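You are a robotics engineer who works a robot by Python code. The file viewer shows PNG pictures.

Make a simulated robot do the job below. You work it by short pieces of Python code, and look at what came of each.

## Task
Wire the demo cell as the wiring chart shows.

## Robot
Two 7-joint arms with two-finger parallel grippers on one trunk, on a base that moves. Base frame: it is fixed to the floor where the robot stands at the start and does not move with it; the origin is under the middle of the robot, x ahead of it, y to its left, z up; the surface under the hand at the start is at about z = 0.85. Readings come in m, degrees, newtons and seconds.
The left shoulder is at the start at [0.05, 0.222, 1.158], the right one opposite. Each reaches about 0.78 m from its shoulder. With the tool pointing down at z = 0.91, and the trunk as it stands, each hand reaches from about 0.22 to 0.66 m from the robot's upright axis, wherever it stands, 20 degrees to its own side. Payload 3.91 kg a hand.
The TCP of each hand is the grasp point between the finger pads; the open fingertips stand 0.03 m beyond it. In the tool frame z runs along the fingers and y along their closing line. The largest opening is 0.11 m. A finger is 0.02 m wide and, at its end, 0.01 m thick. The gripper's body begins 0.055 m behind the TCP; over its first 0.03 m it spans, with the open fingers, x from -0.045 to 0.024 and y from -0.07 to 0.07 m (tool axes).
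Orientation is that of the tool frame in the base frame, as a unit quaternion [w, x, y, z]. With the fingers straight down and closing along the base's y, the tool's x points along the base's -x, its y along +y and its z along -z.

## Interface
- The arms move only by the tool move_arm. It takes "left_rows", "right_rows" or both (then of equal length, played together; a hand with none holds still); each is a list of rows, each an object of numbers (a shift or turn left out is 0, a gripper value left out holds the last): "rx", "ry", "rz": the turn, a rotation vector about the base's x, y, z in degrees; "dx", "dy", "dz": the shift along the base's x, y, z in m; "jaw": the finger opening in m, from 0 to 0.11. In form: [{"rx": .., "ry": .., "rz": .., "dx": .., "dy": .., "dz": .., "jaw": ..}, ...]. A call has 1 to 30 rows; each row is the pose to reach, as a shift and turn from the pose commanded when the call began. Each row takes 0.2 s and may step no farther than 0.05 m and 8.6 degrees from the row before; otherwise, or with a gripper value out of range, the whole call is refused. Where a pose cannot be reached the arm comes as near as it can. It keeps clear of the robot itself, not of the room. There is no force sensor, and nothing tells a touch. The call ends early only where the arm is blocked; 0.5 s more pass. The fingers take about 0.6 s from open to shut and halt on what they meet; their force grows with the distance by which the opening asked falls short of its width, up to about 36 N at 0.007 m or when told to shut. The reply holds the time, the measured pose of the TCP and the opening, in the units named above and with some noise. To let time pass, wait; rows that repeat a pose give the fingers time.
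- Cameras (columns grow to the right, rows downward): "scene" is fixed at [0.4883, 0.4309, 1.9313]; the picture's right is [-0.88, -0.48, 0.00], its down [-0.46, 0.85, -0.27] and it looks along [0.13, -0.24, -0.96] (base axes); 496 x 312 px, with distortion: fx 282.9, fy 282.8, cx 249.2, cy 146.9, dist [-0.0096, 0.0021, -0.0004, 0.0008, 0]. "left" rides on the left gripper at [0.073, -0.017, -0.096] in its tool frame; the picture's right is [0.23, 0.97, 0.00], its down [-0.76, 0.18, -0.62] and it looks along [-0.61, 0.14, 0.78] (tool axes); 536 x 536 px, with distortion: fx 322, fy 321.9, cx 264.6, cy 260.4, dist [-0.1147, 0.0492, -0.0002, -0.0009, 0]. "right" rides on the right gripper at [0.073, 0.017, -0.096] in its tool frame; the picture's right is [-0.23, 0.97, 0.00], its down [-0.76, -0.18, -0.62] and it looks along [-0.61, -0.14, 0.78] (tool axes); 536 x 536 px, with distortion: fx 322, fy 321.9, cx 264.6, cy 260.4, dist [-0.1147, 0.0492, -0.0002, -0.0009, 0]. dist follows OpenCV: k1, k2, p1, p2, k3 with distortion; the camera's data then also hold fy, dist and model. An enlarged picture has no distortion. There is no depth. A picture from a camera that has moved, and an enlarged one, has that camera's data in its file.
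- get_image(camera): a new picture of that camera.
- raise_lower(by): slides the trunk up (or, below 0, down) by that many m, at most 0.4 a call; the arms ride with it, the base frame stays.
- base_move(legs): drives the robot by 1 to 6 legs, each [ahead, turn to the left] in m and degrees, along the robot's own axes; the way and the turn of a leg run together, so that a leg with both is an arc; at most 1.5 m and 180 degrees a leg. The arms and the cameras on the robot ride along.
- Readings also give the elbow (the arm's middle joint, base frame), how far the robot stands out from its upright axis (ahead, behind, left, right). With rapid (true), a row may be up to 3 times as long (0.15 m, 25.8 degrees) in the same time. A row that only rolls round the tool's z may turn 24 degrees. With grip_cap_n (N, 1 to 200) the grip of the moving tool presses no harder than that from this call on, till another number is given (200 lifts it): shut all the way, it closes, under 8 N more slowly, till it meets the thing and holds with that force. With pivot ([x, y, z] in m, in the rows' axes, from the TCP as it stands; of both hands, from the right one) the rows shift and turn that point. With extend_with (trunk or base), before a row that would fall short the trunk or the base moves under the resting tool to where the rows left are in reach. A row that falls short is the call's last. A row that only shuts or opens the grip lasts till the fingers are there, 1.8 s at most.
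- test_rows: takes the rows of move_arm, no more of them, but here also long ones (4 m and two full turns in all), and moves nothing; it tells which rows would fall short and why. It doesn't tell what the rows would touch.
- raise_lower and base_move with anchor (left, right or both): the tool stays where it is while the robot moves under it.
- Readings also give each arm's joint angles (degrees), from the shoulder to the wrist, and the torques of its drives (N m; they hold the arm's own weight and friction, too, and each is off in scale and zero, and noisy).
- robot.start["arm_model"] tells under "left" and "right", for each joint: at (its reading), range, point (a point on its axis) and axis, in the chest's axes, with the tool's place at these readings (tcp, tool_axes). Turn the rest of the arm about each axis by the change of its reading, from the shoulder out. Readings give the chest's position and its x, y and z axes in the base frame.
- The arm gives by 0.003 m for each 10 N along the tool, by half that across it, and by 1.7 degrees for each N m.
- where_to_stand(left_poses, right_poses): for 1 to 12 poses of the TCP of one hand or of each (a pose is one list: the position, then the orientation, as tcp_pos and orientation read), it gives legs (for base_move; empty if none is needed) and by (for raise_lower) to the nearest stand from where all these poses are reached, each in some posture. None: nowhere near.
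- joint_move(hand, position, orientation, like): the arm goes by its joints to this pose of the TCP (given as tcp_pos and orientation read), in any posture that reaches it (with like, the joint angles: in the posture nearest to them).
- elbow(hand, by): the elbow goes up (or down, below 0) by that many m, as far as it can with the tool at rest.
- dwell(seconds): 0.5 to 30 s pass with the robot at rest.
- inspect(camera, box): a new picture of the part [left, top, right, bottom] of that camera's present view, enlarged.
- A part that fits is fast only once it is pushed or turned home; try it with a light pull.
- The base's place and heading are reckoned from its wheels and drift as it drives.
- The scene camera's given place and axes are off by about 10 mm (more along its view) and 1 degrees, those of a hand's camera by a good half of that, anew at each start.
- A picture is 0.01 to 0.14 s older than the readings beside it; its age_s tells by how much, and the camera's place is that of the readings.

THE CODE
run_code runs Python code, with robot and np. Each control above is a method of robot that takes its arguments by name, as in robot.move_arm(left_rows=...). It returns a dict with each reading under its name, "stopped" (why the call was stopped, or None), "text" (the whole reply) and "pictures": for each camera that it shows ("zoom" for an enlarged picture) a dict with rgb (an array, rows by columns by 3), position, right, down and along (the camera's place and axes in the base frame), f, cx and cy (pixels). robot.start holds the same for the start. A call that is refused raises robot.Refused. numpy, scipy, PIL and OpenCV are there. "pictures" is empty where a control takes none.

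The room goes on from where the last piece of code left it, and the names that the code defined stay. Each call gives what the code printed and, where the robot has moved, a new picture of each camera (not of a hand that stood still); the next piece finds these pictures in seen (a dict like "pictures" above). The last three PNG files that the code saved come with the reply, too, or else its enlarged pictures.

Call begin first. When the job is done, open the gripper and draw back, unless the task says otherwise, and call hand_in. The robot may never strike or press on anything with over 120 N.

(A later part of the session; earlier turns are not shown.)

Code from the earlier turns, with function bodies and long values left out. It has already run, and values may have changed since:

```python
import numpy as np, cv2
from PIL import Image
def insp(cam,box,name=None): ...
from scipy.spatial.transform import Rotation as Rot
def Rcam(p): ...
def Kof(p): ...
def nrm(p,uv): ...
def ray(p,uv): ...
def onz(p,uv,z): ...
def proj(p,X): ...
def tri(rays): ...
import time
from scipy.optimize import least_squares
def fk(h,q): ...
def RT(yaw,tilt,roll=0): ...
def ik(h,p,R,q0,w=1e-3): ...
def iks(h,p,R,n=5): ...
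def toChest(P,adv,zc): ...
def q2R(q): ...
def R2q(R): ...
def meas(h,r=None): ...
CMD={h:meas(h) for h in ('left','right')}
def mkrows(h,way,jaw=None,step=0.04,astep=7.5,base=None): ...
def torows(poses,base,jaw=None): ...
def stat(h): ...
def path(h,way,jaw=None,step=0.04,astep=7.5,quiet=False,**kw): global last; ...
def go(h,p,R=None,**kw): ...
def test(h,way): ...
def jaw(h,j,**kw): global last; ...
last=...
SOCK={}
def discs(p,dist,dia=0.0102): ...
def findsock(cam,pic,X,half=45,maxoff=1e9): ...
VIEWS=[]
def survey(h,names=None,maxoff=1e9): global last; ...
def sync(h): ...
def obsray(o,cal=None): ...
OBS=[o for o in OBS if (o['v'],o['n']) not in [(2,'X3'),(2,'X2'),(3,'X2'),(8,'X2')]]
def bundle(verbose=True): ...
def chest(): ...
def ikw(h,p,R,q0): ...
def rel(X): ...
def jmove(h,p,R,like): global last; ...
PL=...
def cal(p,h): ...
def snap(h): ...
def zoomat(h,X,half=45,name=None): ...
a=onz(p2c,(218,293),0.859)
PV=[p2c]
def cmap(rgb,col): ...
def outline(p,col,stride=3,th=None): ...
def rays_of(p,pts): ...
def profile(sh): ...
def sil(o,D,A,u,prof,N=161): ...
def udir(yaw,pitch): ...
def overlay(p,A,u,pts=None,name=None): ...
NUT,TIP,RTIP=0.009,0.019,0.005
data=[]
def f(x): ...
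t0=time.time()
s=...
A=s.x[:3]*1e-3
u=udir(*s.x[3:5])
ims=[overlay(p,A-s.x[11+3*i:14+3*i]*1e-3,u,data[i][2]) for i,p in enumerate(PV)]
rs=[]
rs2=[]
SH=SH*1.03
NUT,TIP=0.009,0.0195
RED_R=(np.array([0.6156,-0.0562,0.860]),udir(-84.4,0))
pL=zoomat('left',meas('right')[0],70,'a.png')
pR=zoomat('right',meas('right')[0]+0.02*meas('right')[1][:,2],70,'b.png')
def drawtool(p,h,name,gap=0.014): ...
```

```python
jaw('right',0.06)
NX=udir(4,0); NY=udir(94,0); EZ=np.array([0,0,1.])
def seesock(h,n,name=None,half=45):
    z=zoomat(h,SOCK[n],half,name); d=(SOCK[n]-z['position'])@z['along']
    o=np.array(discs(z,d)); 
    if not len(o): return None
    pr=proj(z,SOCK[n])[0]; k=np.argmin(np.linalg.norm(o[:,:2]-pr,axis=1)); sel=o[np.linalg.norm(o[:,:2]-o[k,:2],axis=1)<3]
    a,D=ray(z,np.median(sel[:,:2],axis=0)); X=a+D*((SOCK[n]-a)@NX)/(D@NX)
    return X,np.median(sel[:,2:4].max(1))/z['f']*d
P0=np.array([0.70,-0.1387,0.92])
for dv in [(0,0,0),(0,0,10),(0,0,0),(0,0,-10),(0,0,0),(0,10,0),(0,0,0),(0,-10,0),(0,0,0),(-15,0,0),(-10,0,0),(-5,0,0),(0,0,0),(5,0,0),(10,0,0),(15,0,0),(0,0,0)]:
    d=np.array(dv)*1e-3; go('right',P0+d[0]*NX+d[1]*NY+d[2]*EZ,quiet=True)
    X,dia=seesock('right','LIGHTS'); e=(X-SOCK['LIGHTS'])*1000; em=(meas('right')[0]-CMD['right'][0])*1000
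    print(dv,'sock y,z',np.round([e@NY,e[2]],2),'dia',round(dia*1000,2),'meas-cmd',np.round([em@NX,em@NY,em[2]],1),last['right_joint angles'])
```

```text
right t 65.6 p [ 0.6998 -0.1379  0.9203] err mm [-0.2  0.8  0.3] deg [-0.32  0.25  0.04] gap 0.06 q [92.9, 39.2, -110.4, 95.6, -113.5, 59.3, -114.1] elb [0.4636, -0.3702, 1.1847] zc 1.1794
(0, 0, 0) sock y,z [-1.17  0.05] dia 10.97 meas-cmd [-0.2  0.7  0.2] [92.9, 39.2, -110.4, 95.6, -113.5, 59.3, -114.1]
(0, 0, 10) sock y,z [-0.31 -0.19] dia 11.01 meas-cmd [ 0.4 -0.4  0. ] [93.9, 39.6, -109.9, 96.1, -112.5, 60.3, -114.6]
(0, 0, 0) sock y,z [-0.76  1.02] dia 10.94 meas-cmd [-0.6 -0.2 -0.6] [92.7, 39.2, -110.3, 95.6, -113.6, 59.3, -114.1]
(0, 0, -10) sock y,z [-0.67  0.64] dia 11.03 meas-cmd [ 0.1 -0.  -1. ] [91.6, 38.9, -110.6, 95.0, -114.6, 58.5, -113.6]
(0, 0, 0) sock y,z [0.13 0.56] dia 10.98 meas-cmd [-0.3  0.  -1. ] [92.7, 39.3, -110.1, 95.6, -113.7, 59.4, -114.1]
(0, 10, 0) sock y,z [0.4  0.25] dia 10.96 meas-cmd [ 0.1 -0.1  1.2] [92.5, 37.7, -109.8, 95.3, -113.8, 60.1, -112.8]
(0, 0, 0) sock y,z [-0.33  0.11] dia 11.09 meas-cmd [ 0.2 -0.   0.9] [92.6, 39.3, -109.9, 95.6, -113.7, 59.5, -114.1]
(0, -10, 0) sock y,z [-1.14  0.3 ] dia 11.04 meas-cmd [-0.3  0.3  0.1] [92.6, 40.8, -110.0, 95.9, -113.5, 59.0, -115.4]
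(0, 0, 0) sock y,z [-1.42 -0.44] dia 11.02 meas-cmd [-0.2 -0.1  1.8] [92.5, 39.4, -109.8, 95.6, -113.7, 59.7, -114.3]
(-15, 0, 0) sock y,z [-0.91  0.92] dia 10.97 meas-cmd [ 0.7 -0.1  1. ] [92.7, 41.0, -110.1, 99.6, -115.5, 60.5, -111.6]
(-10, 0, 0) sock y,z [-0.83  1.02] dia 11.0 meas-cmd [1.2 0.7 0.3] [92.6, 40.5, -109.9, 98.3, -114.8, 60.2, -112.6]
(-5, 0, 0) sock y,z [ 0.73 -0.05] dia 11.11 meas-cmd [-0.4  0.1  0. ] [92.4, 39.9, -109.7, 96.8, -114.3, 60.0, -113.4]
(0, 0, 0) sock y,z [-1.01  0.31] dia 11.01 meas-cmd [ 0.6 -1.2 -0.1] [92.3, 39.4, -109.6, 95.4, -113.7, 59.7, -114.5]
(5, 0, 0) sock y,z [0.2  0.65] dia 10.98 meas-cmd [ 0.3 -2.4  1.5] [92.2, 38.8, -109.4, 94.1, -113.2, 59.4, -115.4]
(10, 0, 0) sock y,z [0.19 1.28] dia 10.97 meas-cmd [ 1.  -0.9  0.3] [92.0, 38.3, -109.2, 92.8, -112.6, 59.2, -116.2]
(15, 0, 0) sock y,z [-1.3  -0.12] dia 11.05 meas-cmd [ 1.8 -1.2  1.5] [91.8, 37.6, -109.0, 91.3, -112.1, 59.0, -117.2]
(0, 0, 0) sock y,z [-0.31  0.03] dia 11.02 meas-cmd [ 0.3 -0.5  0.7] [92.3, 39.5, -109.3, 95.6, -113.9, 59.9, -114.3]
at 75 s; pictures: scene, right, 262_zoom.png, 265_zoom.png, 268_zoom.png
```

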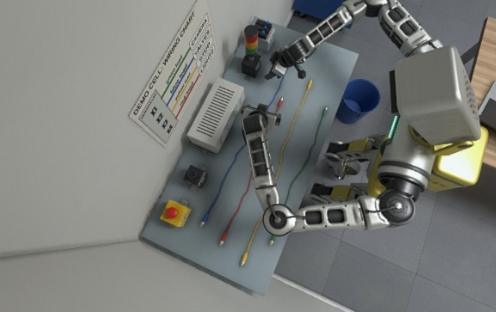

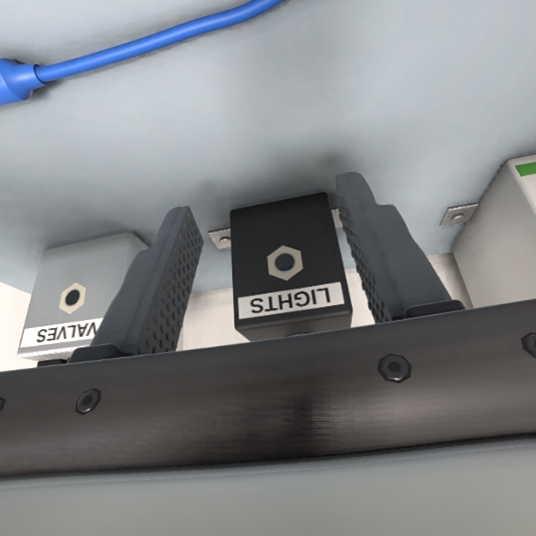

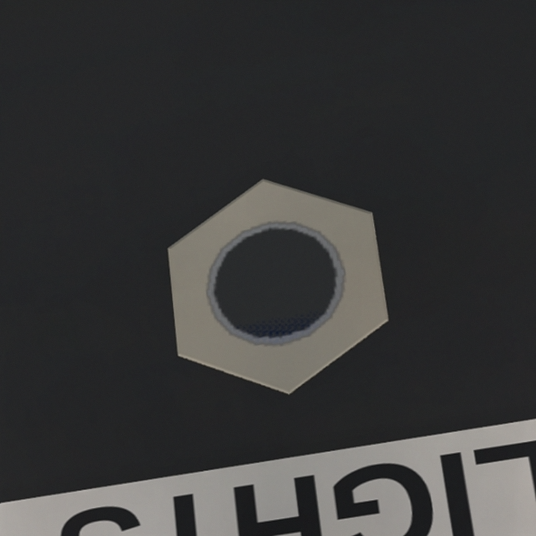

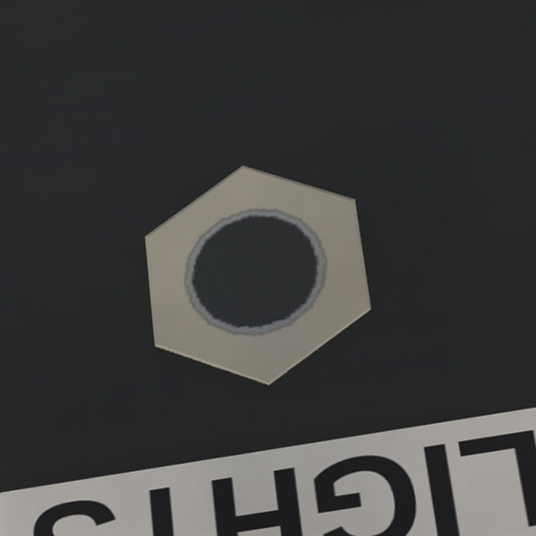

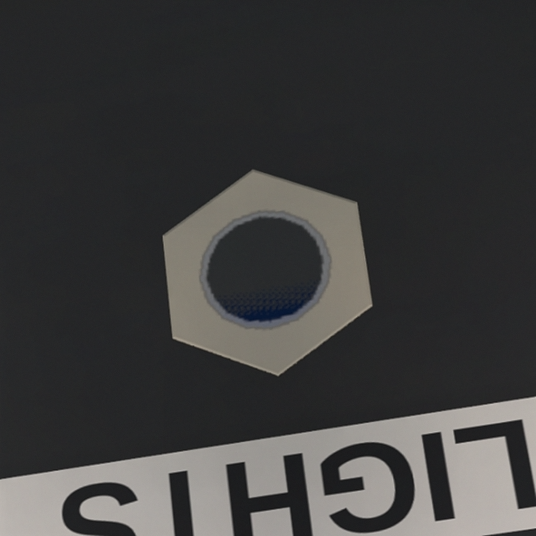

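```python
# nominal camera in tool frame, from picture data and readings
def camtool(h):
    Ts=[];Rs=[]
    for v in VIEWS:
        if v['h']!=h: continue
        P,R=v['tcp']; pc=cal(v['pic'],h); Ts.append(R.T@(pc['position']-P)); Rs.append(R.T@Rcam(pc))
    return np.mean(Ts,0),Rot.from_matrix(Rs).mean().as_matrix(),np.std(Ts,0)
CT={h:camtool(h) for h in ('left','right')}; print(CT)
def attool(z,h,P,R):
    q=dict(z); q['position']=P+R@CT[h][0]; q['right'],q['down'],q['along']=(R@CT[h][1]).T; return q
def sockuv(z,n):
    d=(SOCK[n]-z['position'])@z['along']; o=np.array(discs(z,d,0.011))
    pr=proj(z,SOCK[n])[0]; k=np.argmin(np.linalg.norm(o[:,:2]-pr,axis=1)); sel=o[np.linalg.norm(o[:,:2]-o[k,:2],axis=1)<3]
    return np.median(sel[:,:2],axis=0)
def hit(z,uv,n):
    a,D=ray(z,uv); X=a+D*((SOCK[n]-a)@NX)/(D@NX); e=(X-SOCK[n])*1000; return np.round([e@NY,e[2]],2)
def fkw(h):
    c,A=chest(); P,R,_=fk(h,last[h+'_joint angles']); return c+A@P,A@R
for dv in [(-12,0,0),(-9,0,0),(-6,0,0),(-3,0,0),(0,0,0),(3,0,0),(6,0,0),(9,0,0),(10,0,0),(11,0,0),(12,0,0),(12,0.5,0),(12,1,0),(12,1.5,0),(12,1,0),(12,0.5,0),(12,0,0),(12,0,0.5),(12,0,1),(12,0,1.5),(12,0,1),(12,0,.5),(12,0,0)]:
    d=np.array(dv)*1e-3; go('right',P0+d[0]*NX+d[1]*NY+d[2]*EZ,quiet=True)
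    z=zoomat('right',SOCK['LIGHTS']); uv=sockuv(z,'LIGHTS'); em=(meas('right')[0]-CMD['right'][0])*1000
    print(dv,'meas',hit(z,uv,'LIGHTS'),'cmd',hit(attool(z,'right',*CMD['right']),uv,'LIGHTS'),'fk',hit(attool(z,'right',*fkw('right')),uv,'LIGHTS'),'m-c',np.round([em@NX,em@NY,em[2]],1),last['chest position'])
Image.fromarray(z['rgb']).save('a.png')
```

```text
{'left': (array([ 0.0782, -0.0106, -0.0902]), array([[ 0.2275, -0.7628, -0.6053],
       [ 0.9737,  0.1851,  0.1326],
       [ 0.0109, -0.6196,  0.7849]]), array([0.001 , 0.0009, 0.0008])), 'right': (array([ 0.0667,  0.0153, -0.0922]), array([[-0.2216, -0.7632, -0.6069],
       [ 0.9751, -0.1693, -0.1431],
       [ 0.0065, -0.6235,  0.7818]]), array([0.0007, 0.0013, 0.001 ]))}
(-12, 0, 0) meas [-1.18  0.66] cmd [-0.91 -1.15] fk [ 0.37 -0.79] m-c [ 0.7 -0.   0.6] [0.1472, 0.0059, 1.1794]
(-9, 0, 0) meas [-0.55  1.38] cmd [-0.53 -0.91] fk [-0.06 -0.05] m-c [1.4 0.8 1.2] [0.1472, 0.0059, 1.1794]
(-6, 0, 0) meas [-0.08  0.95] cmd [0.51 0.29] fk [0.3  0.36] m-c [ 1.3  0.1 -0.3] [0.1474, 0.0059, 1.1794]
(-3, 0, 0) meas [-0.41  1.  ] cmd [0.09 0.19] fk [0.7  0.08] m-c [ 0.1 -0.5 -0.3] [0.1474, 0.0059, 1.1794]
(0, 0, 0) meas [-0.03  0.61] cmd [-0.15  0.08] fk [ 0.96 -0.32] m-c [ 0.7 -0.1 -0.4] [0.1473, 0.006, 1.1794]
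(3, 0, 0) meas [0.56 0.71] cmd [-0.28  0.25] fk [ 0.64 -0.29] m-c [0.2 0.6 0. ] [0.1473, 0.0059, 1.1794]
(6, 0, 0) meas [-0.39  1.22] cmd [-0.1  -0.23] fk [ 0.76 -0.65] m-c [ 0.9 -0.8  1.1] [0.1472, 0.0059, 1.1794]
(9, 0, 0) meas [-1.59  1.14] cmd [-0.15 -0.06] fk [ 0.22 -0.71] m-c [ 1.8 -0.6  0.1] [0.1473, 0.0059, 1.1794]
(10, 0, 0) meas [-0.22 -1.12] cmd [-0.49 -0.12] fk [0.55 0.1 ] m-c [1.1 0.7 0.3] [0.1473, 0.0059, 1.1794]
(11, 0, 0) meas [-1.33 -0.73] cmd [0.27 0.23] fk [0.32 0.15] m-c [ 0.2 -0.8 -0.2] [0.1473, 0.0059, 1.1794]
(12, 0, 0) meas [-0.85  0.7 ] cmd [ 0.2  -0.12] fk [-0.48 -0.72] m-c [ 1.7  0.  -0.2] [0.1473, 0.0059, 1.1794]
(12, 0.5, 0) meas [-0.53  1.1 ] cmd [-0.28  0.05] fk [ 0.36 -0.1 ] m-c [-0.   1.5 -0.1] [0.1473, 0.0059, 1.1794]
(12, 1, 0) meas [-0.54  1.13] cmd [0.19 0.08] fk [-0.05 -0.25] m-c [-0.   1.1 -0.1] [0.1473, 0.0059, 1.1794]
(12, 1.5, 0) meas [0.51 0.36] cmd [-0.26 -0.27] fk [ 0.35 -0.35] m-c [1.4 0.1 1.2] [0.1473, 0.0059, 1.1794]
(12, 1, 0) meas [0.54 0.44] cmd [-0.72 -0.2 ] fk [ 0.39 -0.28] m-c [1.3 0.7 1.2] [0.1473, 0.0059, 1.1794]
(12, 0.5, 0) meas [0.62 0.38] cmd [-1.13 -0.22] fk [ 0.47 -0.29] m-c [1.3 1.1 1.2] [0.1473, 0.0059, 1.1794]
(12, 0, 0) meas [-0.43  0.41] cmd [-0.15  0.13] fk [ 0.1  -0.24] m-c [0.9 0.8 1.2] [0.1472, 0.0058, 1.1794]
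(12, 0, 0.5) meas [-0.39  0.35] cmd [-0.24  0.52] fk [ 0.46 -0.1 ] m-c [1.  0.9 0.8] [0.1473, 0.0059, 1.1794]
(12, 0, 1) meas [0.12 1.09] cmd [-0.26 -0.06] fk [0.43 0.28] m-c [-0.4 -0.3  0.6] [0.1473, 0.0059, 1.1794]
(12, 0, 1.5) meas [0.1  1.09] cmd [-0.27  0.34] fk [0.41 0.17] m-c [-0.4 -0.3  0.1] [0.1473, 0.0059, 1.1794]
(12, 0, 1) meas [0.18 1.06] cmd [-0.18 -0.09] fk [0.51 0.25] m-c [-0.4 -0.3  0.6] [0.1473, 0.0059, 1.1794]
(12, 0, 0.5) meas [0.1 1.1] cmd [-0.14 -0.52] fk [ 0.49 -0.91] m-c [-0.4 -0.4  1. ] [0.1473, 0.0059, 1.1794]
(12, 0, 0) meas [ 0.01 -0.4 ] cmd [-0.05 -0.  ] fk [ 0.28 -0.3 ] m-c [1.2 0.4 0.3] [0.1473, 0.0059, 1.1794]
at 86 s; pictures: scene, right, a.png
```

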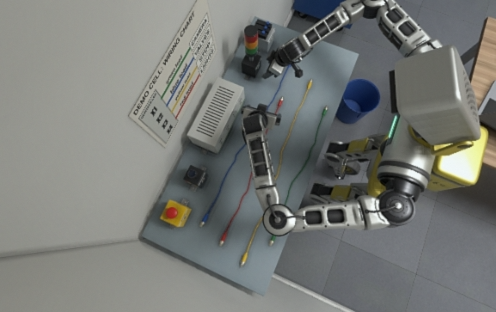

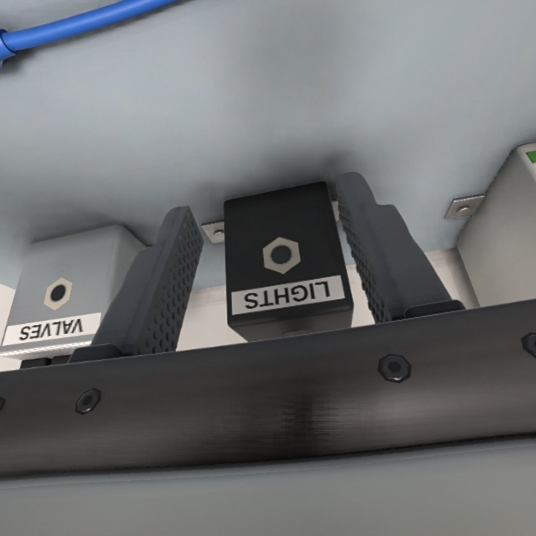

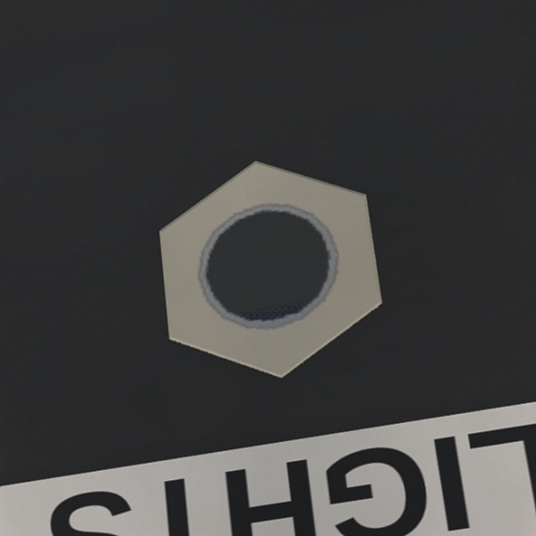

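```python
go('left',(0.60,0.25,1.02),RT(-20,25))
go('right',(0.66,-0.14,0.98),RT(4,25),jaw=0.11)
jmove('right',(0.65,-0.14,0.99),RT(4,25),last['right_joint angles'])
OB2=[]
PLall=[((0.60,0.25,1.04),4,25,0)]+PL
for o in OBS:
    if o['h']=='left':
        P,yw,ti,ro=PLall[o['v']-11]; OB2.append(dict(h='left',v=o['v'],n=o['n'],xy=o['xy'],P=np.array(P),R=RT(yw,ti,ro)))
def survey2(h):
    global last
    last=robot.dwell(seconds=0.5)
    pic=attool(robot.get_image(camera=h)['pictures'][h],h,*CMD[h]); vid=max(o['v'] for o in OB2)+1; got=[]
    for n in SOCK:
        f=findsock(h,pic,SOCK[n],maxoff=70)
        if f is None: continue
        z,uv,ab=f; OB2.append(dict(h=h,v=vid,n=n,xy=nrm(z,uv)[0],P=CMD[h][0].copy(),R=CMD[h][1].copy())); got.append((n,hit(attool(z,h,*CMD[h]),uv,n).tolist()))
    print(vid,got)
PR=[((0.65,-0.14,0.99),4,25,0),((0.62,-0.22,0.98),22,25,0),((0.60,-0.08,1.0),40,10,0),((0.62,0.04,0.97),25,25,0),((0.66,0.04,0.95),4,25,0),((0.62,-0.02,0.98),-30,25,0),((0.64,-0.14,0.98),-45,10,0),((0.65,-0.14,0.97),4,40,0),((0.64,-0.14,1.0),4,25,22),((0.64,-0.14,1.0),4,25,-22),((0.68,-0.2,0.95),4,25,0),((0.72,-0.275,0.92),4,25,0),((0.71,-0.138,0.92),4,25,0),((0.68,-0.138,0.97),4,0,0)]
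for P,yw,ti,ro in PR:
    go('right',P,RT(yw,ti,ro)); survey2('right')
Image.new('RGB',(8,8)).save('a.png')
```

```text
left t 87.9 p [0.6012 0.25   1.0203] err mm [1.2 0.  0.3] deg [ 0.08 -0.01 -0.05] gap 0.1103 q [88.6, 60.0, -85.3, 115.4, 77.3, -72.3, 33.1] elb [0.3309, 0.4895, 1.1735] zc 1.1782
right t 89.1 p [ 0.6607 -0.1397  0.9806] err mm [0.7 0.3 0.6] deg [-0.21  0.26  0.07] gap 0.11 q [100.6, 44.8, -108.2, 108.2, -109.8, 67.3, -111.0] elb [0.4462, -0.3947, 1.2131] zc 1.1782
right t 89.8 p [ 0.6503 -0.1408  0.9889] err mm [ 0.3 -0.8 -1.1] deg [-0.32  0.37  0.04] gap 0.11 q [99.3, 46.2, -105.4, 110.8, -110.6, 69.8, -110.5] elb [0.443, -0.4006, 1.2125] zc 1.1822
right t 90.3 p [ 0.6501 -0.141   0.9889] err mm [ 0.1 -1.  -1.1] deg [-0.08 -0.21  0.09] gap 0.11 q [99.2, 46.5, -105.4, 111.2, -111.2, 69.6, -110.1] elb [0.4425, -0.3999, 1.2136] zc 1.1821
22 [('X4', [-0.05, -1.24]), ('LIGHTS', [-0.24, -1.15])]
right t 91.9 p [ 0.621  -0.2204  0.98  ] err mm [ 1.  -0.4  0. ] deg [-0.2  -0.11  0.27] gap 0.11 q [99.1, 67.0, -106.8, 117.6, -105.8, 60.2, -143.1] elb [0.3634, -0.47, 1.1956] zc 1.1821
23 [('LIGHTS', [0.69, -0.67]), ('VALVES', [0.77, -0.78])]
right t 93.6 p [ 0.6002 -0.0778  1.0012] err mm [0.2 2.2 1.2] deg [-0.06  0.21  0.04] gap 0.11 q [101.0, 38.0, -102.8, 107.0, -88.8, 73.5, -147.2] elb [0.4667, -0.363, 1.2261] zc 1.1845
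24 [('X4', [-0.78, -1.61]), ('X3', [-0.68, -1.86])]
right t 95.4 p [0.6202 0.0386 0.9708] err mm [ 0.2 -1.4  0.8] deg [-0.14  0.12  0.07] gap 0.11 q [95.4, 19.2, -103.8, 101.3, -110.9, 66.2, -112.3] elb [0.5053, -0.2716, 1.2066] zc 1.1845
25 [('X4', [-0.48, -1.66]), ('X3', [-0.71, -1.73]), ('X2', [-0.28, -1.38])]
right t 97.5 p [0.6601 0.0407 0.9499] err mm [ 0.1  0.7 -0.1] deg [-0.03  0.15  0.34] gap 0.11 q [92.3, 12.4, -104.5, 88.4, -112.6, 71.2, -97.6] elb [0.5096, -0.2407, 1.1878] zc 1.1845
26 [('X4', [-1.3, -0.18]), ('X3', [-1.46, -0.15]), ('LIGHTS', [-1.96, -0.19])]
right t 99.4 p [ 0.6209 -0.021   0.9802] err mm [ 0.9 -1.   0.2] deg [ 0.19 -0.3  -0.11] gap 0.11 q [95.8, 16.6, -102.7, 98.9, -108.8, 89.5, -62.2] elb [0.5034, -0.2613, 1.2076] zc 1.1845
27 [('X4', [-0.62, -0.7]), ('LIGHTS', [-1.09, -0.6]), ('VALVES', [-1.21, -0.8])]
right t 101.2 p [ 0.6401 -0.1409  0.9814] err mm [ 0.1 -0.9  1.4] deg [0.21 0.11 0.06] gap 0.11 q [93.7, 38.2, -98.6, 97.6, -97.2, 86.3, -71.2] elb [0.4691, -0.3665, 1.1999] zc 1.1857
28 [('VALVES', [0.69, 0.66])]
right t 103.6 p [ 0.6495 -0.1401  0.9695] err mm [-0.5 -0.1 -0.5] deg [0.13 0.23 0.32] gap 0.11 q [94.2, 49.0, -109.8, 119.3, -137.4, 65.3, -94.5] elb [0.4331, -0.4066, 1.1971] zc 1.1878
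29 [('X4', [-2.01, -0.46]), ('LIGHTS', [-1.33, 0.36]), ('VALVES', [-1.07, 0.59])]
right t 105.4 p [ 0.6393 -0.1386  1.0014] err mm [-0.7  1.4  1.4] deg [-0.16  0.14 -0.15] gap 0.11 q [96.4, 58.2, -103.2, 113.9, -101.7, 50.6, -114.6] elb [0.4057, -0.444, 1.2044] zc 1.1878
30 [('X4', [-0.51, -0.38]), ('X3', [-0.37, -0.44]), ('LIGHTS', [-0.65, -0.07]), ('X2', [1.48, -0.3])]
right t 107.5 p [ 0.6403 -0.1391  1.001 ] err mm [0.3 0.9 1. ] deg [-0.2   0.01  0.22] gap 0.11 q [105.2, 33.3, -113.3, 110.0, -113.1, 86.1, -106.4] elb [0.4776, -0.3405, 1.2441] zc 1.1875
31 [('LIGHTS', [-0.24, -0.96]), ('VALVES', [-0.48, -1.55])]
right t 109.0 p [ 0.6799 -0.2006  0.9502] err mm [-0.1 -0.6  0.2] deg [-0.09  0.26  0.09] gap 0.11 q [96.9, 51.8, -111.3, 103.7, -111.7, 59.3, -120.2] elb [0.4251, -0.4205, 1.1996] zc 1.1875
32 [('LIGHTS', [-0.59, 1.05]), ('VALVES', [0.33, 0.68])]
right t 110.5 p [ 0.7195 -0.2749  0.9202] err mm [-0.5  0.1  0.2] deg [-0.12  0.26  0.2 ] gap 0.11 q [92.4, 55.1, -111.3, 89.7, -105.9, 51.2, -137.6] elb [0.4124, -0.4318, 1.1829] zc 1.1875
33 [('VALVES', [0.63, 1.04])]
right t 112.3 p [ 0.71   -0.1377  0.9212] err mm [0.  0.3 1.2] deg [ 0.06 -0.2   0.  ] gap 0.11 q [90.6, 38.3, -108.7, 92.7, -114.2, 58.7, -115.6] elb [0.4692, -0.364, 1.1819] zc 1.1875
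34 [('LIGHTS', [-0.67, -0.47])]
right t 114.2 p [ 0.6803 -0.1377  0.9689] err mm [ 0.3  0.3 -1.1] deg [0.1  0.35 0.01] gap 0.11 q [95.7, 32.9, -105.4, 79.8, -82.8, 78.9, -134.5] elb [0.4847, -0.3415, 1.2129] zc 1.1918
35 [('LIGHTS', [-0.94, 1.3])]
at 115 s; pictures: scene, right, left, a.png
```

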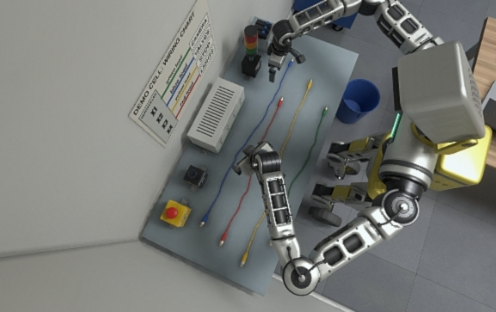

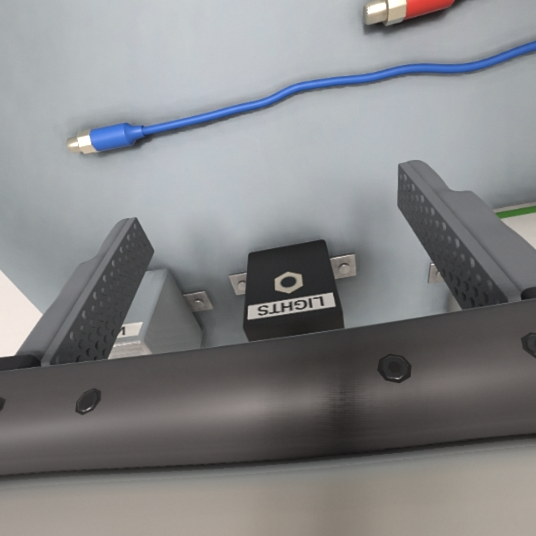

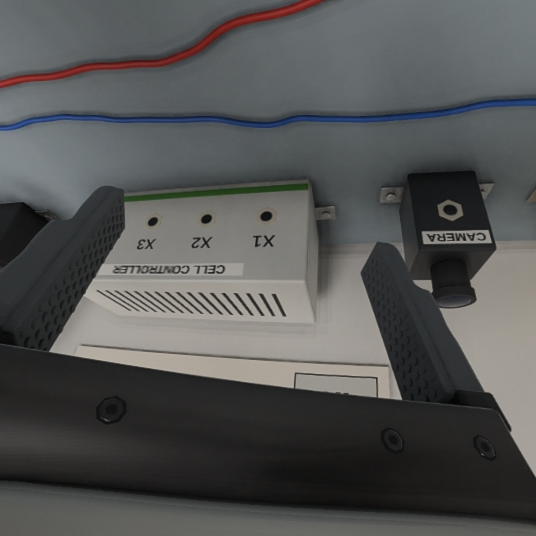

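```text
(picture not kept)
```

```python
def bundle2(verbose=True):
    names=sorted(SOCK); C0={h:(CT[h][0].copy(),CT[h][1].copy()) for h in CT}
    def f(x):
        c={'left':x[:6],'right':x[6:12]}; P=x[12:].reshape(-1,3); r=[]
        for o in OB2:
            k=c[o['h']]; t,Rc=C0[o['h']]; R=o['R']@Rc@Rot.from_rotvec(k[:3]).as_matrix(); pos=o['P']+o['R']@(t+k[3:])
            Xc=R.T@(P[names.index(o['n'])]-pos); r+=list((Xc[:2]/Xc[2]-o['xy'])*Xc[2]*1000/0.3)
        return np.array(r)
    s=least_squares(f,np.r_[np.zeros(12),np.concatenate([SOCK[n] for n in names])],loss='soft_l1',x_scale=0.001)
    sd=np.sqrt(np.diag(np.linalg.inv(s.jac.T@s.jac))); out={}
    for h,i in(('left',0),('right',6)):
        out[h]=(C0[h][0]+s.x[i+3:i+6],C0[h][1]@Rot.from_rotvec(s.x[i:i+3]).as_matrix())
        print(h,'drot',np.degrees(s.x[i:i+3]),'dt',s.x[i+3:i+6]*1000,'t',out[h][0],'sd',np.round(np.degrees(sd[i:i+3]),2),np.round(sd[i+3:i+6]*1000,2))
    SK={n:s.x[12+3*i:15+3*i] for i,n in enumerate(names)}
    for n in names: print(n,SK[n],'x_r',round(SK[n]@NX,4),'y_r',round(SK[n]@NY,4))
    res=s.fun.reshape(-1,2)*0.3; print('rms',np.sqrt((res**2).mean()))
    if verbose:
        for o,e in zip(OB2,res): print(o['v'],o['n'],np.round(e,1),end='; ')
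    return out,SK
CT2,SK=bundle2()
```

```text
left drot [-0.158   0.7231  0.1299] dt [-0.9435 -3.83    1.6231] t [ 0.0772 -0.0145 -0.0885] sd [0.13 0.12 0.06] [0.64 0.65 0.53]
right drot [-0.4243 -0.1614 -0.118 ] dt [1.5182 1.3127 1.1411] t [ 0.0682  0.0166 -0.0911] sd [0.09 0.1  0.07] [0.53 0.61 0.54]
CAMERA [0.7245 0.3833 0.8964] x_r 0.7494 y_r 0.3318
LIGHTS [ 0.7616 -0.1346  0.8969] x_r 0.7503 y_r -0.1874
STOP [0.7136 0.533  0.8959] x_r 0.7491 y_r 0.4819
VALVES [ 0.7714 -0.2733  0.8975] x_r 0.7505 y_r -0.3264
X1 [0.7368 0.2245 0.896 ] x_r 0.7507 y_r 0.1726
X2 [0.7414 0.1649 0.8959] x_r 0.7511 y_r 0.1128
X3 [0.746  0.1052 0.8957] x_r 0.7515 y_r 0.0529
X4 [0.7508 0.0454 0.895 ] x_r 0.7522 y_r -0.0071
rms 0.5868593625539903
11 X4 [0.4 0.4]; 11 X3 [0.2 0.4]; 11 X2 [0.2 0.3]; 11 X1 [0.3 0.2]; 11 CAMERA [ 0.4 -0.4]; 11 STOP [ 0.8 -1. ]; 12 X1 [0.1 0.7]; 12 CAMERA [0.2 0.2]; 13 STOP [ 0.1 -0.1]; 14 X1 [-1.   0.7]; 14 CAMERA [-0.6  0.6]; 14 STOP [0.  0.3]; 15 X4 [0.1 0.5]; 15 X3 [-0.1  0.5]; 15 X2 [-0.1  0.3]; 15 X1 [-0.2  0.1]; 16 X4 [-0.3 -0.1]; 16 X3 [-0.3 -0.1]; 16 X2 [-0.2 -0.2]; 16 X1 [-0.1 -0.5]; 16 CAMERA [-0.5 -1.3]; 17 X3 [ 0.  -1.1]; 17 X2 [ 0.1 -0.9]; 17 X1 [ 0.1 -0.7]; 17 CAMERA [ 0.1 -0.3]; 18 X4 [-0.2 -2.5]; 18 X3 [ 0.2 -1.7]; 18 X2 [ 0.6 -1.2]; 18 X1 [ 0.8 -0.8]; 18 CAMERA [0.8 0.1]; 19 X1 [ 0.1 -0. ]; 19 CAMERA [0.3 0.5]; 19 STOP [-0.3  1. ]; 20 X4 [-0.  -0.3]; 20 X3 [-0.2 -0.2]; 20 X2 [ 0.1 -0. ]; 20 X1 [ 0.2 -0.1]; 21 X4 [-1.3  0.2]; 21 X2 [-0.7  0.5]; 21 X1 [-0.6  0.5]; 21 CAMERA [-1.2  0.1]; 22 X4 [-0.5  0.8]; 22 LIGHTS [-0.2  0.7]; 23 LIGHTS [-0.4  0.4]; 23 VALVES [0.1 0.8]; 24 X4 [-0.2  0.1]; 24 X3 [-0.3  0.4]; 25 X4 [0.1 0.4]; 25 X3 [0.1 0.7]; 25 X2 [0.2 0.7]; 26 X4 [ 0.8 -0.7]; 26 X3 [ 0.6 -0.3]; 26 LIGHTS [ 0.4 -0.2]; 27 X4 [ 0.6 -0.1]; 27 LIGHTS [-0.5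  0.1]; 27 VALVES [ 0.  -0.2]; 28 VALVES [-1.4 -0.3]; 29 X4 [ 1.5 -0.6]; 29 LIGHTS [ 0.7 -0.3]; 29 VALVES [ 1.  -0.3]; 30 X4 [-0.4 -0.3]; 30 X3 [-0.1 -0.2]; 30 LIGHTS [ 0.1 -0.5]; 30 X2 [-0.  -0.2]; 31 LIGHTS [-0.4  0.6]; 31 VALVES [-0.3  1. ]; 32 LIGHTS [ 0.2 -0.6]; 32 VALVES [-0.2 -0.1]; 33 VALVES [-0.1  0.2]; 34 LIGHTS [-0.2  1. ]; 35 LIGHTS [ 0.  -1.3];
at 115 s; pictures: none, as the robot has not moved
```

```python
CT1=dict(CT); SOCK1=dict(SOCK)
go('right',(0.64,-0.14,0.98),RT(4,25))
def toolpic(z,ct):
    q=dict(z); q['position']=ct[0]; q['right'],q['down'],q['along']=ct[1].T; return q
ims=[]
for h in ('left','right'):
    jaw(h,0.03); gap=last[h+'_finger_gap']
    z=insp(h,[175,130,365,320]); im=z['rgb'].copy(); im=np.clip(im.astype(float)*1.6,0,255).astype(np.uint8)
    for ct,c in ((CT1[h],(255,0,0)),(CT2[h],(0,255,255))):
        for sy in (-1,1):
            pts=[(x,sy*gap/2,zz) for x,zz in [(-0.01,-0.03),(-0.01,0.03),(0.01,0.03),(0.01,-0.03)]]
            cv2.polylines(im,[np.round(proj(toolpic(z,ct),pts)*8).astype(np.int32)],False,c,1,cv2.LINE_AA,3)
    ims.append(im)
Image.fromarray(np.hstack(ims)).save('a.png')
```

```text
right t 115.9 p [ 0.639  -0.1392  0.9805] err mm [-1.   0.8  0.5] deg [-0.17  0.04 -0.05] gap 0.11 q [99.7, 46.2, -109.6, 113.2, -113.6, 67.1, -106.3] elb [0.4449, -0.4, 1.2233] zc 1.1918
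left t 116.7 p [0.5998 0.2496 1.0208] err mm [-0.2 -0.4  0.8] deg [ 0.19 -0.03 -0.02] gap 0.0296 q [86.2, 60.0, -85.4, 115.5, 75.2, -70.9, 33.5] elb [0.3285, 0.4889, 1.1821] zc 1.1917
right t 117.5 p [ 0.639  -0.1393  0.9804] err mm [-1.   0.7  0.4] deg [-0.18  0.26 -0.05] gap 0.0295 q [99.7, 46.2, -109.6, 113.1, -113.3, 67.2, -106.5] elb [0.4449, -0.4, 1.2233] zc 1.1917
at 118 s; pictures: scene, right, left, a.png
```

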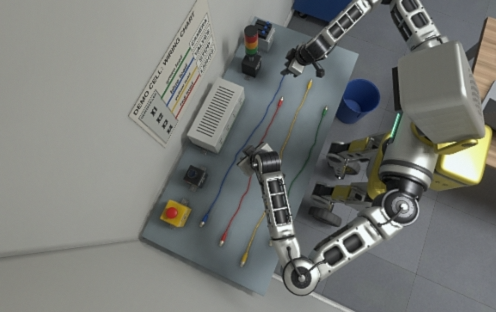

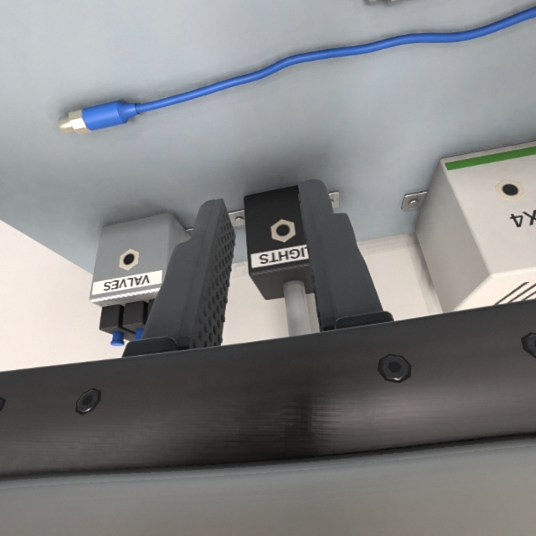

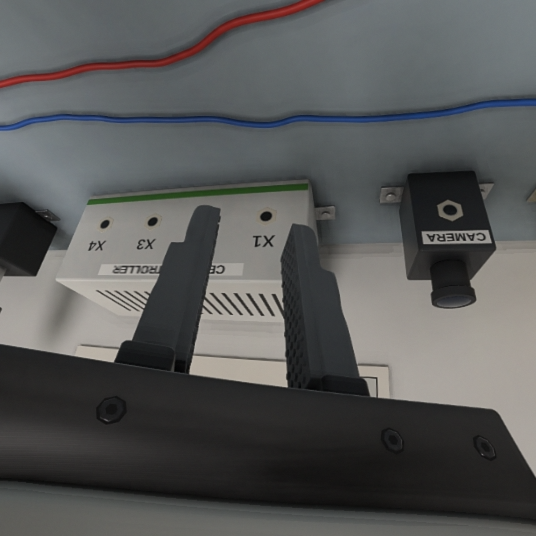

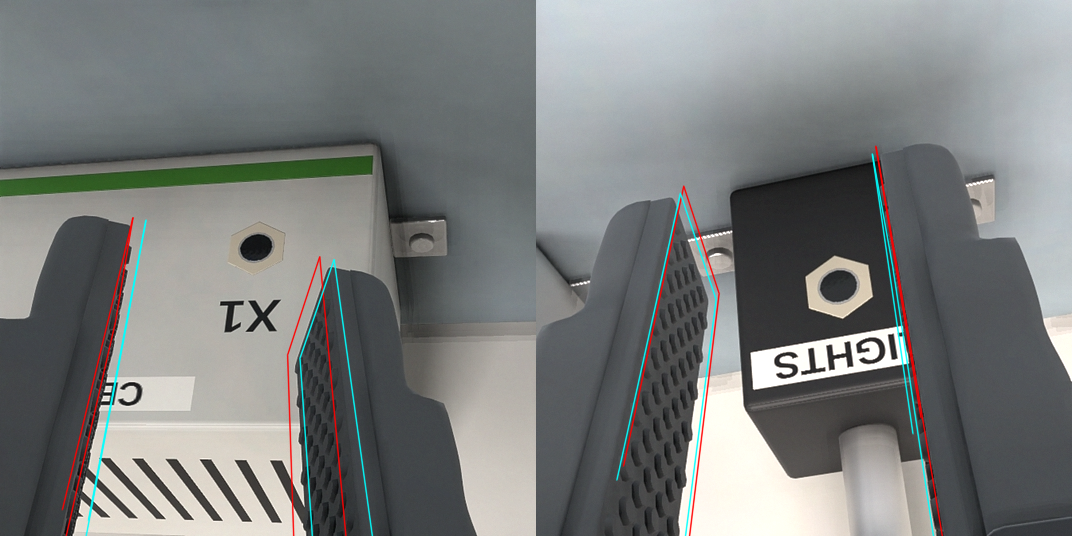

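```python
CT['right']=CT2['right']
CT['left']=(0.55*CT2['left'][0]+0.45*CT1['left'][0],Rot.from_matrix([CT2['left'][1],CT1['left'][1]]).mean(weights=[0.55,0.45]).as_matrix())
for n in SOCK: SOCK[n]=(SOCK1[n]+SK[n])/2
def rawz(h,Xt,half=45):
    # zoom centred on a tool-frame point; returned picture is in the TOOL frame
    base=dict(f=322.,fy=321.9,cx=264.6,cy=260.4,dist=np.array([-0.1147,0.0492,-0.0002,-0.0009,0]))
    uv=proj(toolpic(base,CT[h]),Xt)[0]; c=np.clip(uv,half,536-half)
    return toolpic(insp(h,[c[0]-half,c[1]-half,c[0]+half,c[1]+half]),CT[h])
def wz(h,X,half=45):
    P,R=CMD[h]; return attool(rawz(h,R.T@(np.array(X)-P),half),h,P,R)
def chroma(rgb,col):
    f=cv2.GaussianBlur(rgb.astype(np.float32),(0,0),0.8); r,g,b=f[...,0],f[...,1],f[...,2]; s=f.max(2)+12
    m,t=cmap(rgb,col); return m*s,m,t
def outline(p,col,stride=3,th=None):
    c,m,t=chroma(p['rgb'],col); t=th or t
    cm=cv2.dilate(c,cv2.getStructuringElement(cv2.MORPH_ELLIPSE,(9,9)))
    v=np.minimum((c-0.5*cm)/(cm+5),np.minimum((m-0.6*t)*2,(cv2.dilate(m,np.ones((7,7)))-t)*3))
    v=np.minimum(v,(cm-14)/20)
    M=cv2.resize(v,None,fx=2,fy=2,interpolation=cv2.INTER_LINEAR)>0
    M=cv2.morphologyEx(M.astype(np.uint8),cv2.MORPH_OPEN,np.ones((9,9)))
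    cs,_=cv2.findContours(M,cv2.RETR_EXTERNAL,cv2.CHAIN_APPROX_NONE)
    cs=[c[::2*stride,0,:] for c in cs if cv2.contourArea(c)>2000]
    if not cs: return np.zeros((0,2))
    pts=(np.vstack(cs)+0.5)/2-0.5; H,W=m.shape
    return pts[(pts[:,0]>2)&(pts[:,1]>2)&(pts[:,0]<W-3)&(pts[:,1]<H-3)]
def occl(o,D,A,P,R,gap,marg=0.0008):
    # rays that cross a finger before they reach the plug
    t1=D@(A-o)+0.004; t=np.linspace(0.6,1,80)[None]*t1[:,None]
    X=(o+D[:,None]*t[...,None]-P)@R
    return ((np.abs(X[...,0])<0.0105+marg)&(X[...,2]<0.03+marg)&(np.abs(X[...,1])>gap/2-marg)&(np.abs(X[...,1])<gap/2+0.016)).any(1)
def yp(u): return np.degrees(np.arctan2(u[1],u[0])),np.degrees(np.arcsin(u[2]))
def plugfit(p,col,A0,u0,prior=None,tool=None,name=None,th=None,verbose=True):
    pts=outline(p,col,4,th); o,D=rays_of(p,pts); pr=profile(SH)
    x=np.r_[np.array(A0)*1e3,yp(u0)]; smin=-(SH[1]+SH[3]+SH[5])+0.0012
    for gate,fs in((0.008,1.0),(0.002,0.3),(0.0006,0.1)):
        A=x[:3]*1e-3;u=udir(*x[3:]); d,s_=sil(o,D,A,u,pr,81); k=(s_>smin)&(np.abs(d)<gate)
        if tool is not None:
            tt=A+np.outer(np.minimum(s_,0),u); k&=~np.array([occl(o,D[i:i+1],tt[i],*tool)[0] for i in range(len(D))])
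        Dk=D[k]
        def f(x):
            r=sil(o,Dk,x[:3]*1e-3,udir(*x[3:]),pr,61)[0]*1e3/fs
            r=np.sign(r)*np.sqrt(np.log1p(r**2))*fs/0.25
            return np.r_[r,prior(x[:3]*1e-3,udir(*x[3:]))] if prior else r
        s=least_squares(f,x,jac=lambda x:np.array([(f(x+0.02*e)-f(x-0.02*e))/0.04 for e in np.eye(5)]).T,max_nfev=25,xtol=1e-6,ftol=1e-4); x=s.x
    A=x[:3]*1e-3;u=udir(*x[3:]); d=sil(o,Dk,A,u,pr)[0]
    if verbose: print('fit',col,np.round(x,2),'n',k.sum(),'of',len(k),'rms mm',round(float(np.sqrt((d**2).mean())*1e3),3))
    p['ov']=overlay(p,A,u,pts[k],name)
    return A,u
def overlay(p,A,u,pts=None,name=None,gain=1.0):
    im=np.clip(p['rgb']*float(gain),0,255).astype(np.uint8); e1=np.cross(u,[0,0,1.]);e1/=np.linalg.norm(e1);e2=np.cross(e1,u); th=np.linspace(0,2*np.pi,60)
    pr=profile(SH)
    for s,r in list(pr[[1,2,4]])+[(TIP,RTIP)]:
        uv=proj(p,A+s*u+r*(np.outer(np.cos(th),e1)+np.outer(np.sin(th),e2)))
        cv2.polylines(im,[np.round(uv*8).astype(np.int32)],True,(0,255,255),1,cv2.LINE_AA,3)
    if pts is not None:
        for q in pts: cv2.circle(im,(int(round(q[0])),int(round(q[1]))),1,(255,255,255),-1)
    if name: Image.fromarray(im).save(name)
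    return im
ZP=0.8595
def ontable(A,u): return np.array([(A[2]-ZP)/0.001,u[2]/0.015])
TILT=20
def grasp_pose(A,u,up=0,zt=0.885,back=0.0212):
    yaw=yp(u)[0]; P=A-back*udir(yaw,0); P[2]=zt+up; return P,RT(yaw,TILT)
A,u=RED_R
P,R=grasp_pose(A,u,0.03)
path('right',[(P+[0,0,0.05],R),(P,R)],jaw=0.045)
z=wz('right',A-0.008*u,70)
A1,u1=plugfit(z,'red',A,u,None,name='a.png')
A,u=plugfit(z,'red',A,u,ontable,name='a.png')
```

```text
right t 120.8 p [ 0.6128 -0.0356  0.9149] err mm [-0.7 -0.5 -0.1] deg [-0.15  0.25  0.03] gap 0.0449 q [87.1, 11.1, -104.1, 80.1, -97.6, 93.8, -21.6] elb [0.5075, -0.2312, 1.1689] zc 1.1884
code28:18: RuntimeWarning: divide by zero encountered in divide
  v=np.minimum((c-0.5*cm)/(cm+5),np.minimum((m-0.6*t)*2,(cv2.dilate(m,np.ones((7,7)))-t)*3))
fit red [616.15 -56.47 857.5  -84.01   3.59] n 135 of 187 rms mm 0.061
fit red [616.12 -55.69 857.93 -84.38   0.95] n 133 of 187 rms mm 0.077
at 121 s; pictures: scene, right, a.png
```

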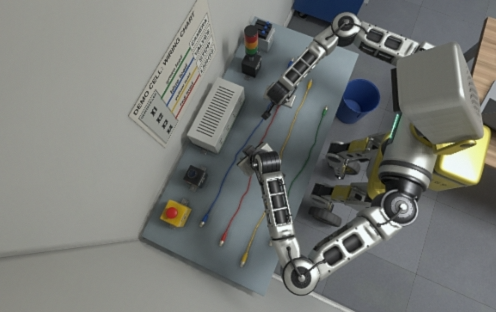

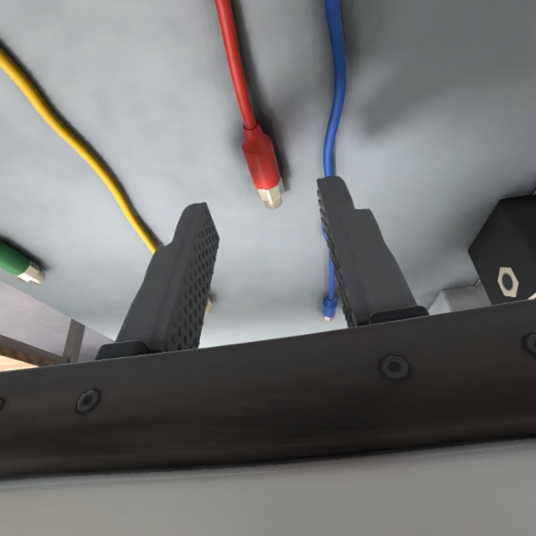

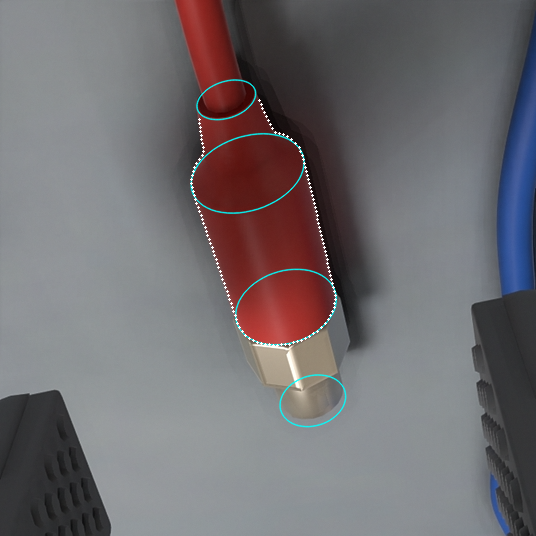

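```python
import warnings; warnings.filterwarnings('ignore')
PV.append(z)
P,R=grasp_pose(A,u,0.0)
go('right',P+[0,0,0.012],R,jaw=0.034); go('right',P,R,step=0.006)
z=wz('right',A-0.008*u,60); PV.append(z)
data=[];A0s=[]
for p in PV:
    Ai,ui=plugfit(p,'red',A,u,lambda A_,u_:np.array([u_[2]/0.003]),tool=(P,R,0.034) if p is z else None)
    pts=outline(p,'red',4); o,D=rays_of(p,pts); d,s_=sil(o,D,Ai,ui,profile(SH)); k=(s_>-0.0315)&(np.abs(d)<0.0005); data.append((o,D[k],pts[k]));A0s.append(Ai)
def fs(x,i):
    pr=profile(np.r_[7.0,x[2:7]]*1e-3); o,D,_=data[i]
    return sil(o,D,x[7+3*i:10+3*i]*1e-3,udir(x[0],x[1]),pr,41)[0]*1e3/0.1
def f(x): return np.concatenate([fs(x,i) for i in range(len(data))])
def J(x):
    n=[len(d[1]) for d in data]; e=np.cumsum([0]+n); Jm=np.zeros((e[-1],len(x))); I=np.eye(len(x))*0.02
    for i in range(len(data)):
        for j in list(range(7))+[7+3*i,8+3*i,9+3*i]: Jm[e[i]:e[i+1],j]=(fs(x+I[j],i)-fs(x-I[j],i))/0.04
    return Jm
s=least_squares(f,np.r_[-84.3,0,SH[1:]*1e3,np.concatenate(A0s)*1e3],jac=J,loss='soft_l1',max_nfev=25)
print(s.x[:7]);print(s.x[7:].reshape(-1,3),np.sqrt(np.mean(s.fun**2))*0.1)
SH=np.r_[7.0,s.x[2:7]]*1e-3
ims=[overlay(p,s.x[7+3*i:10+3*i]*1e-3,udir(*s.x[:2]),data[i][2]) for i,p in enumerate(PV)]
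Image.fromarray(np.vstack([np.hstack(ims[:3]),np.hstack(ims[3:])])).save('a.png')
```

```text
right t 121.5 p [ 0.6141 -0.0333  0.8966] err mm [ 0.1  1.3 -0.4] deg [ 0.05 -0.24  0.02] gap 0.0337 q [85.3, 10.6, -105.2, 79.1, -99.2, 91.8, -21.3] elb [0.5071, -0.2285, 1.1577] zc 1.1883
right t 122.1 p [ 0.6135 -0.033   0.8851] err mm [-0.5  1.6  0.1] deg [-0.05 -0.18 -0.07] gap 0.0337 q [84.1, 10.2, -105.8, 78.1, -100.0, 90.8, -21.4] elb [0.5064, -0.2252, 1.1521] zc 1.1883
fit red [618.24 -54.02 854.23 -84.45   0.01] n 156 of 192 rms mm 0.288
fit red [617.8  -56.14 855.39 -84.36  -0.02] n 124 of 213 rms mm 0.172
fit red [615.88 -58.46 855.4  -84.4   -0.01] n 148 of 204 rms mm 0.19
fit red [616.05 -56.44 859.6  -84.25   0.  ] n 185 of 220 rms mm 0.186
fit red [616.09 -56.19 857.35 -84.52   0.04] n 133 of 187 rms mm 0.106
fit red [616.48 -56.06 857.89 -84.57   0.04] n 156 of 208 rms mm 0.078
[-84.4699   0.0952  23.0724   4.4507   3.0431   2.5635  12.5741]
[[618.5698 -54.4074 853.7834]
 [617.9484 -56.1612 854.8468]
 [615.9991 -58.6465 854.8482]
 [615.9859 -56.7392 859.2386]
 [616.0887 -56.8708 856.7633]
 [616.486  -57.0497 857.2866]] 0.08240670725087762
at 122 s; pictures: scene, right, a.png
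```

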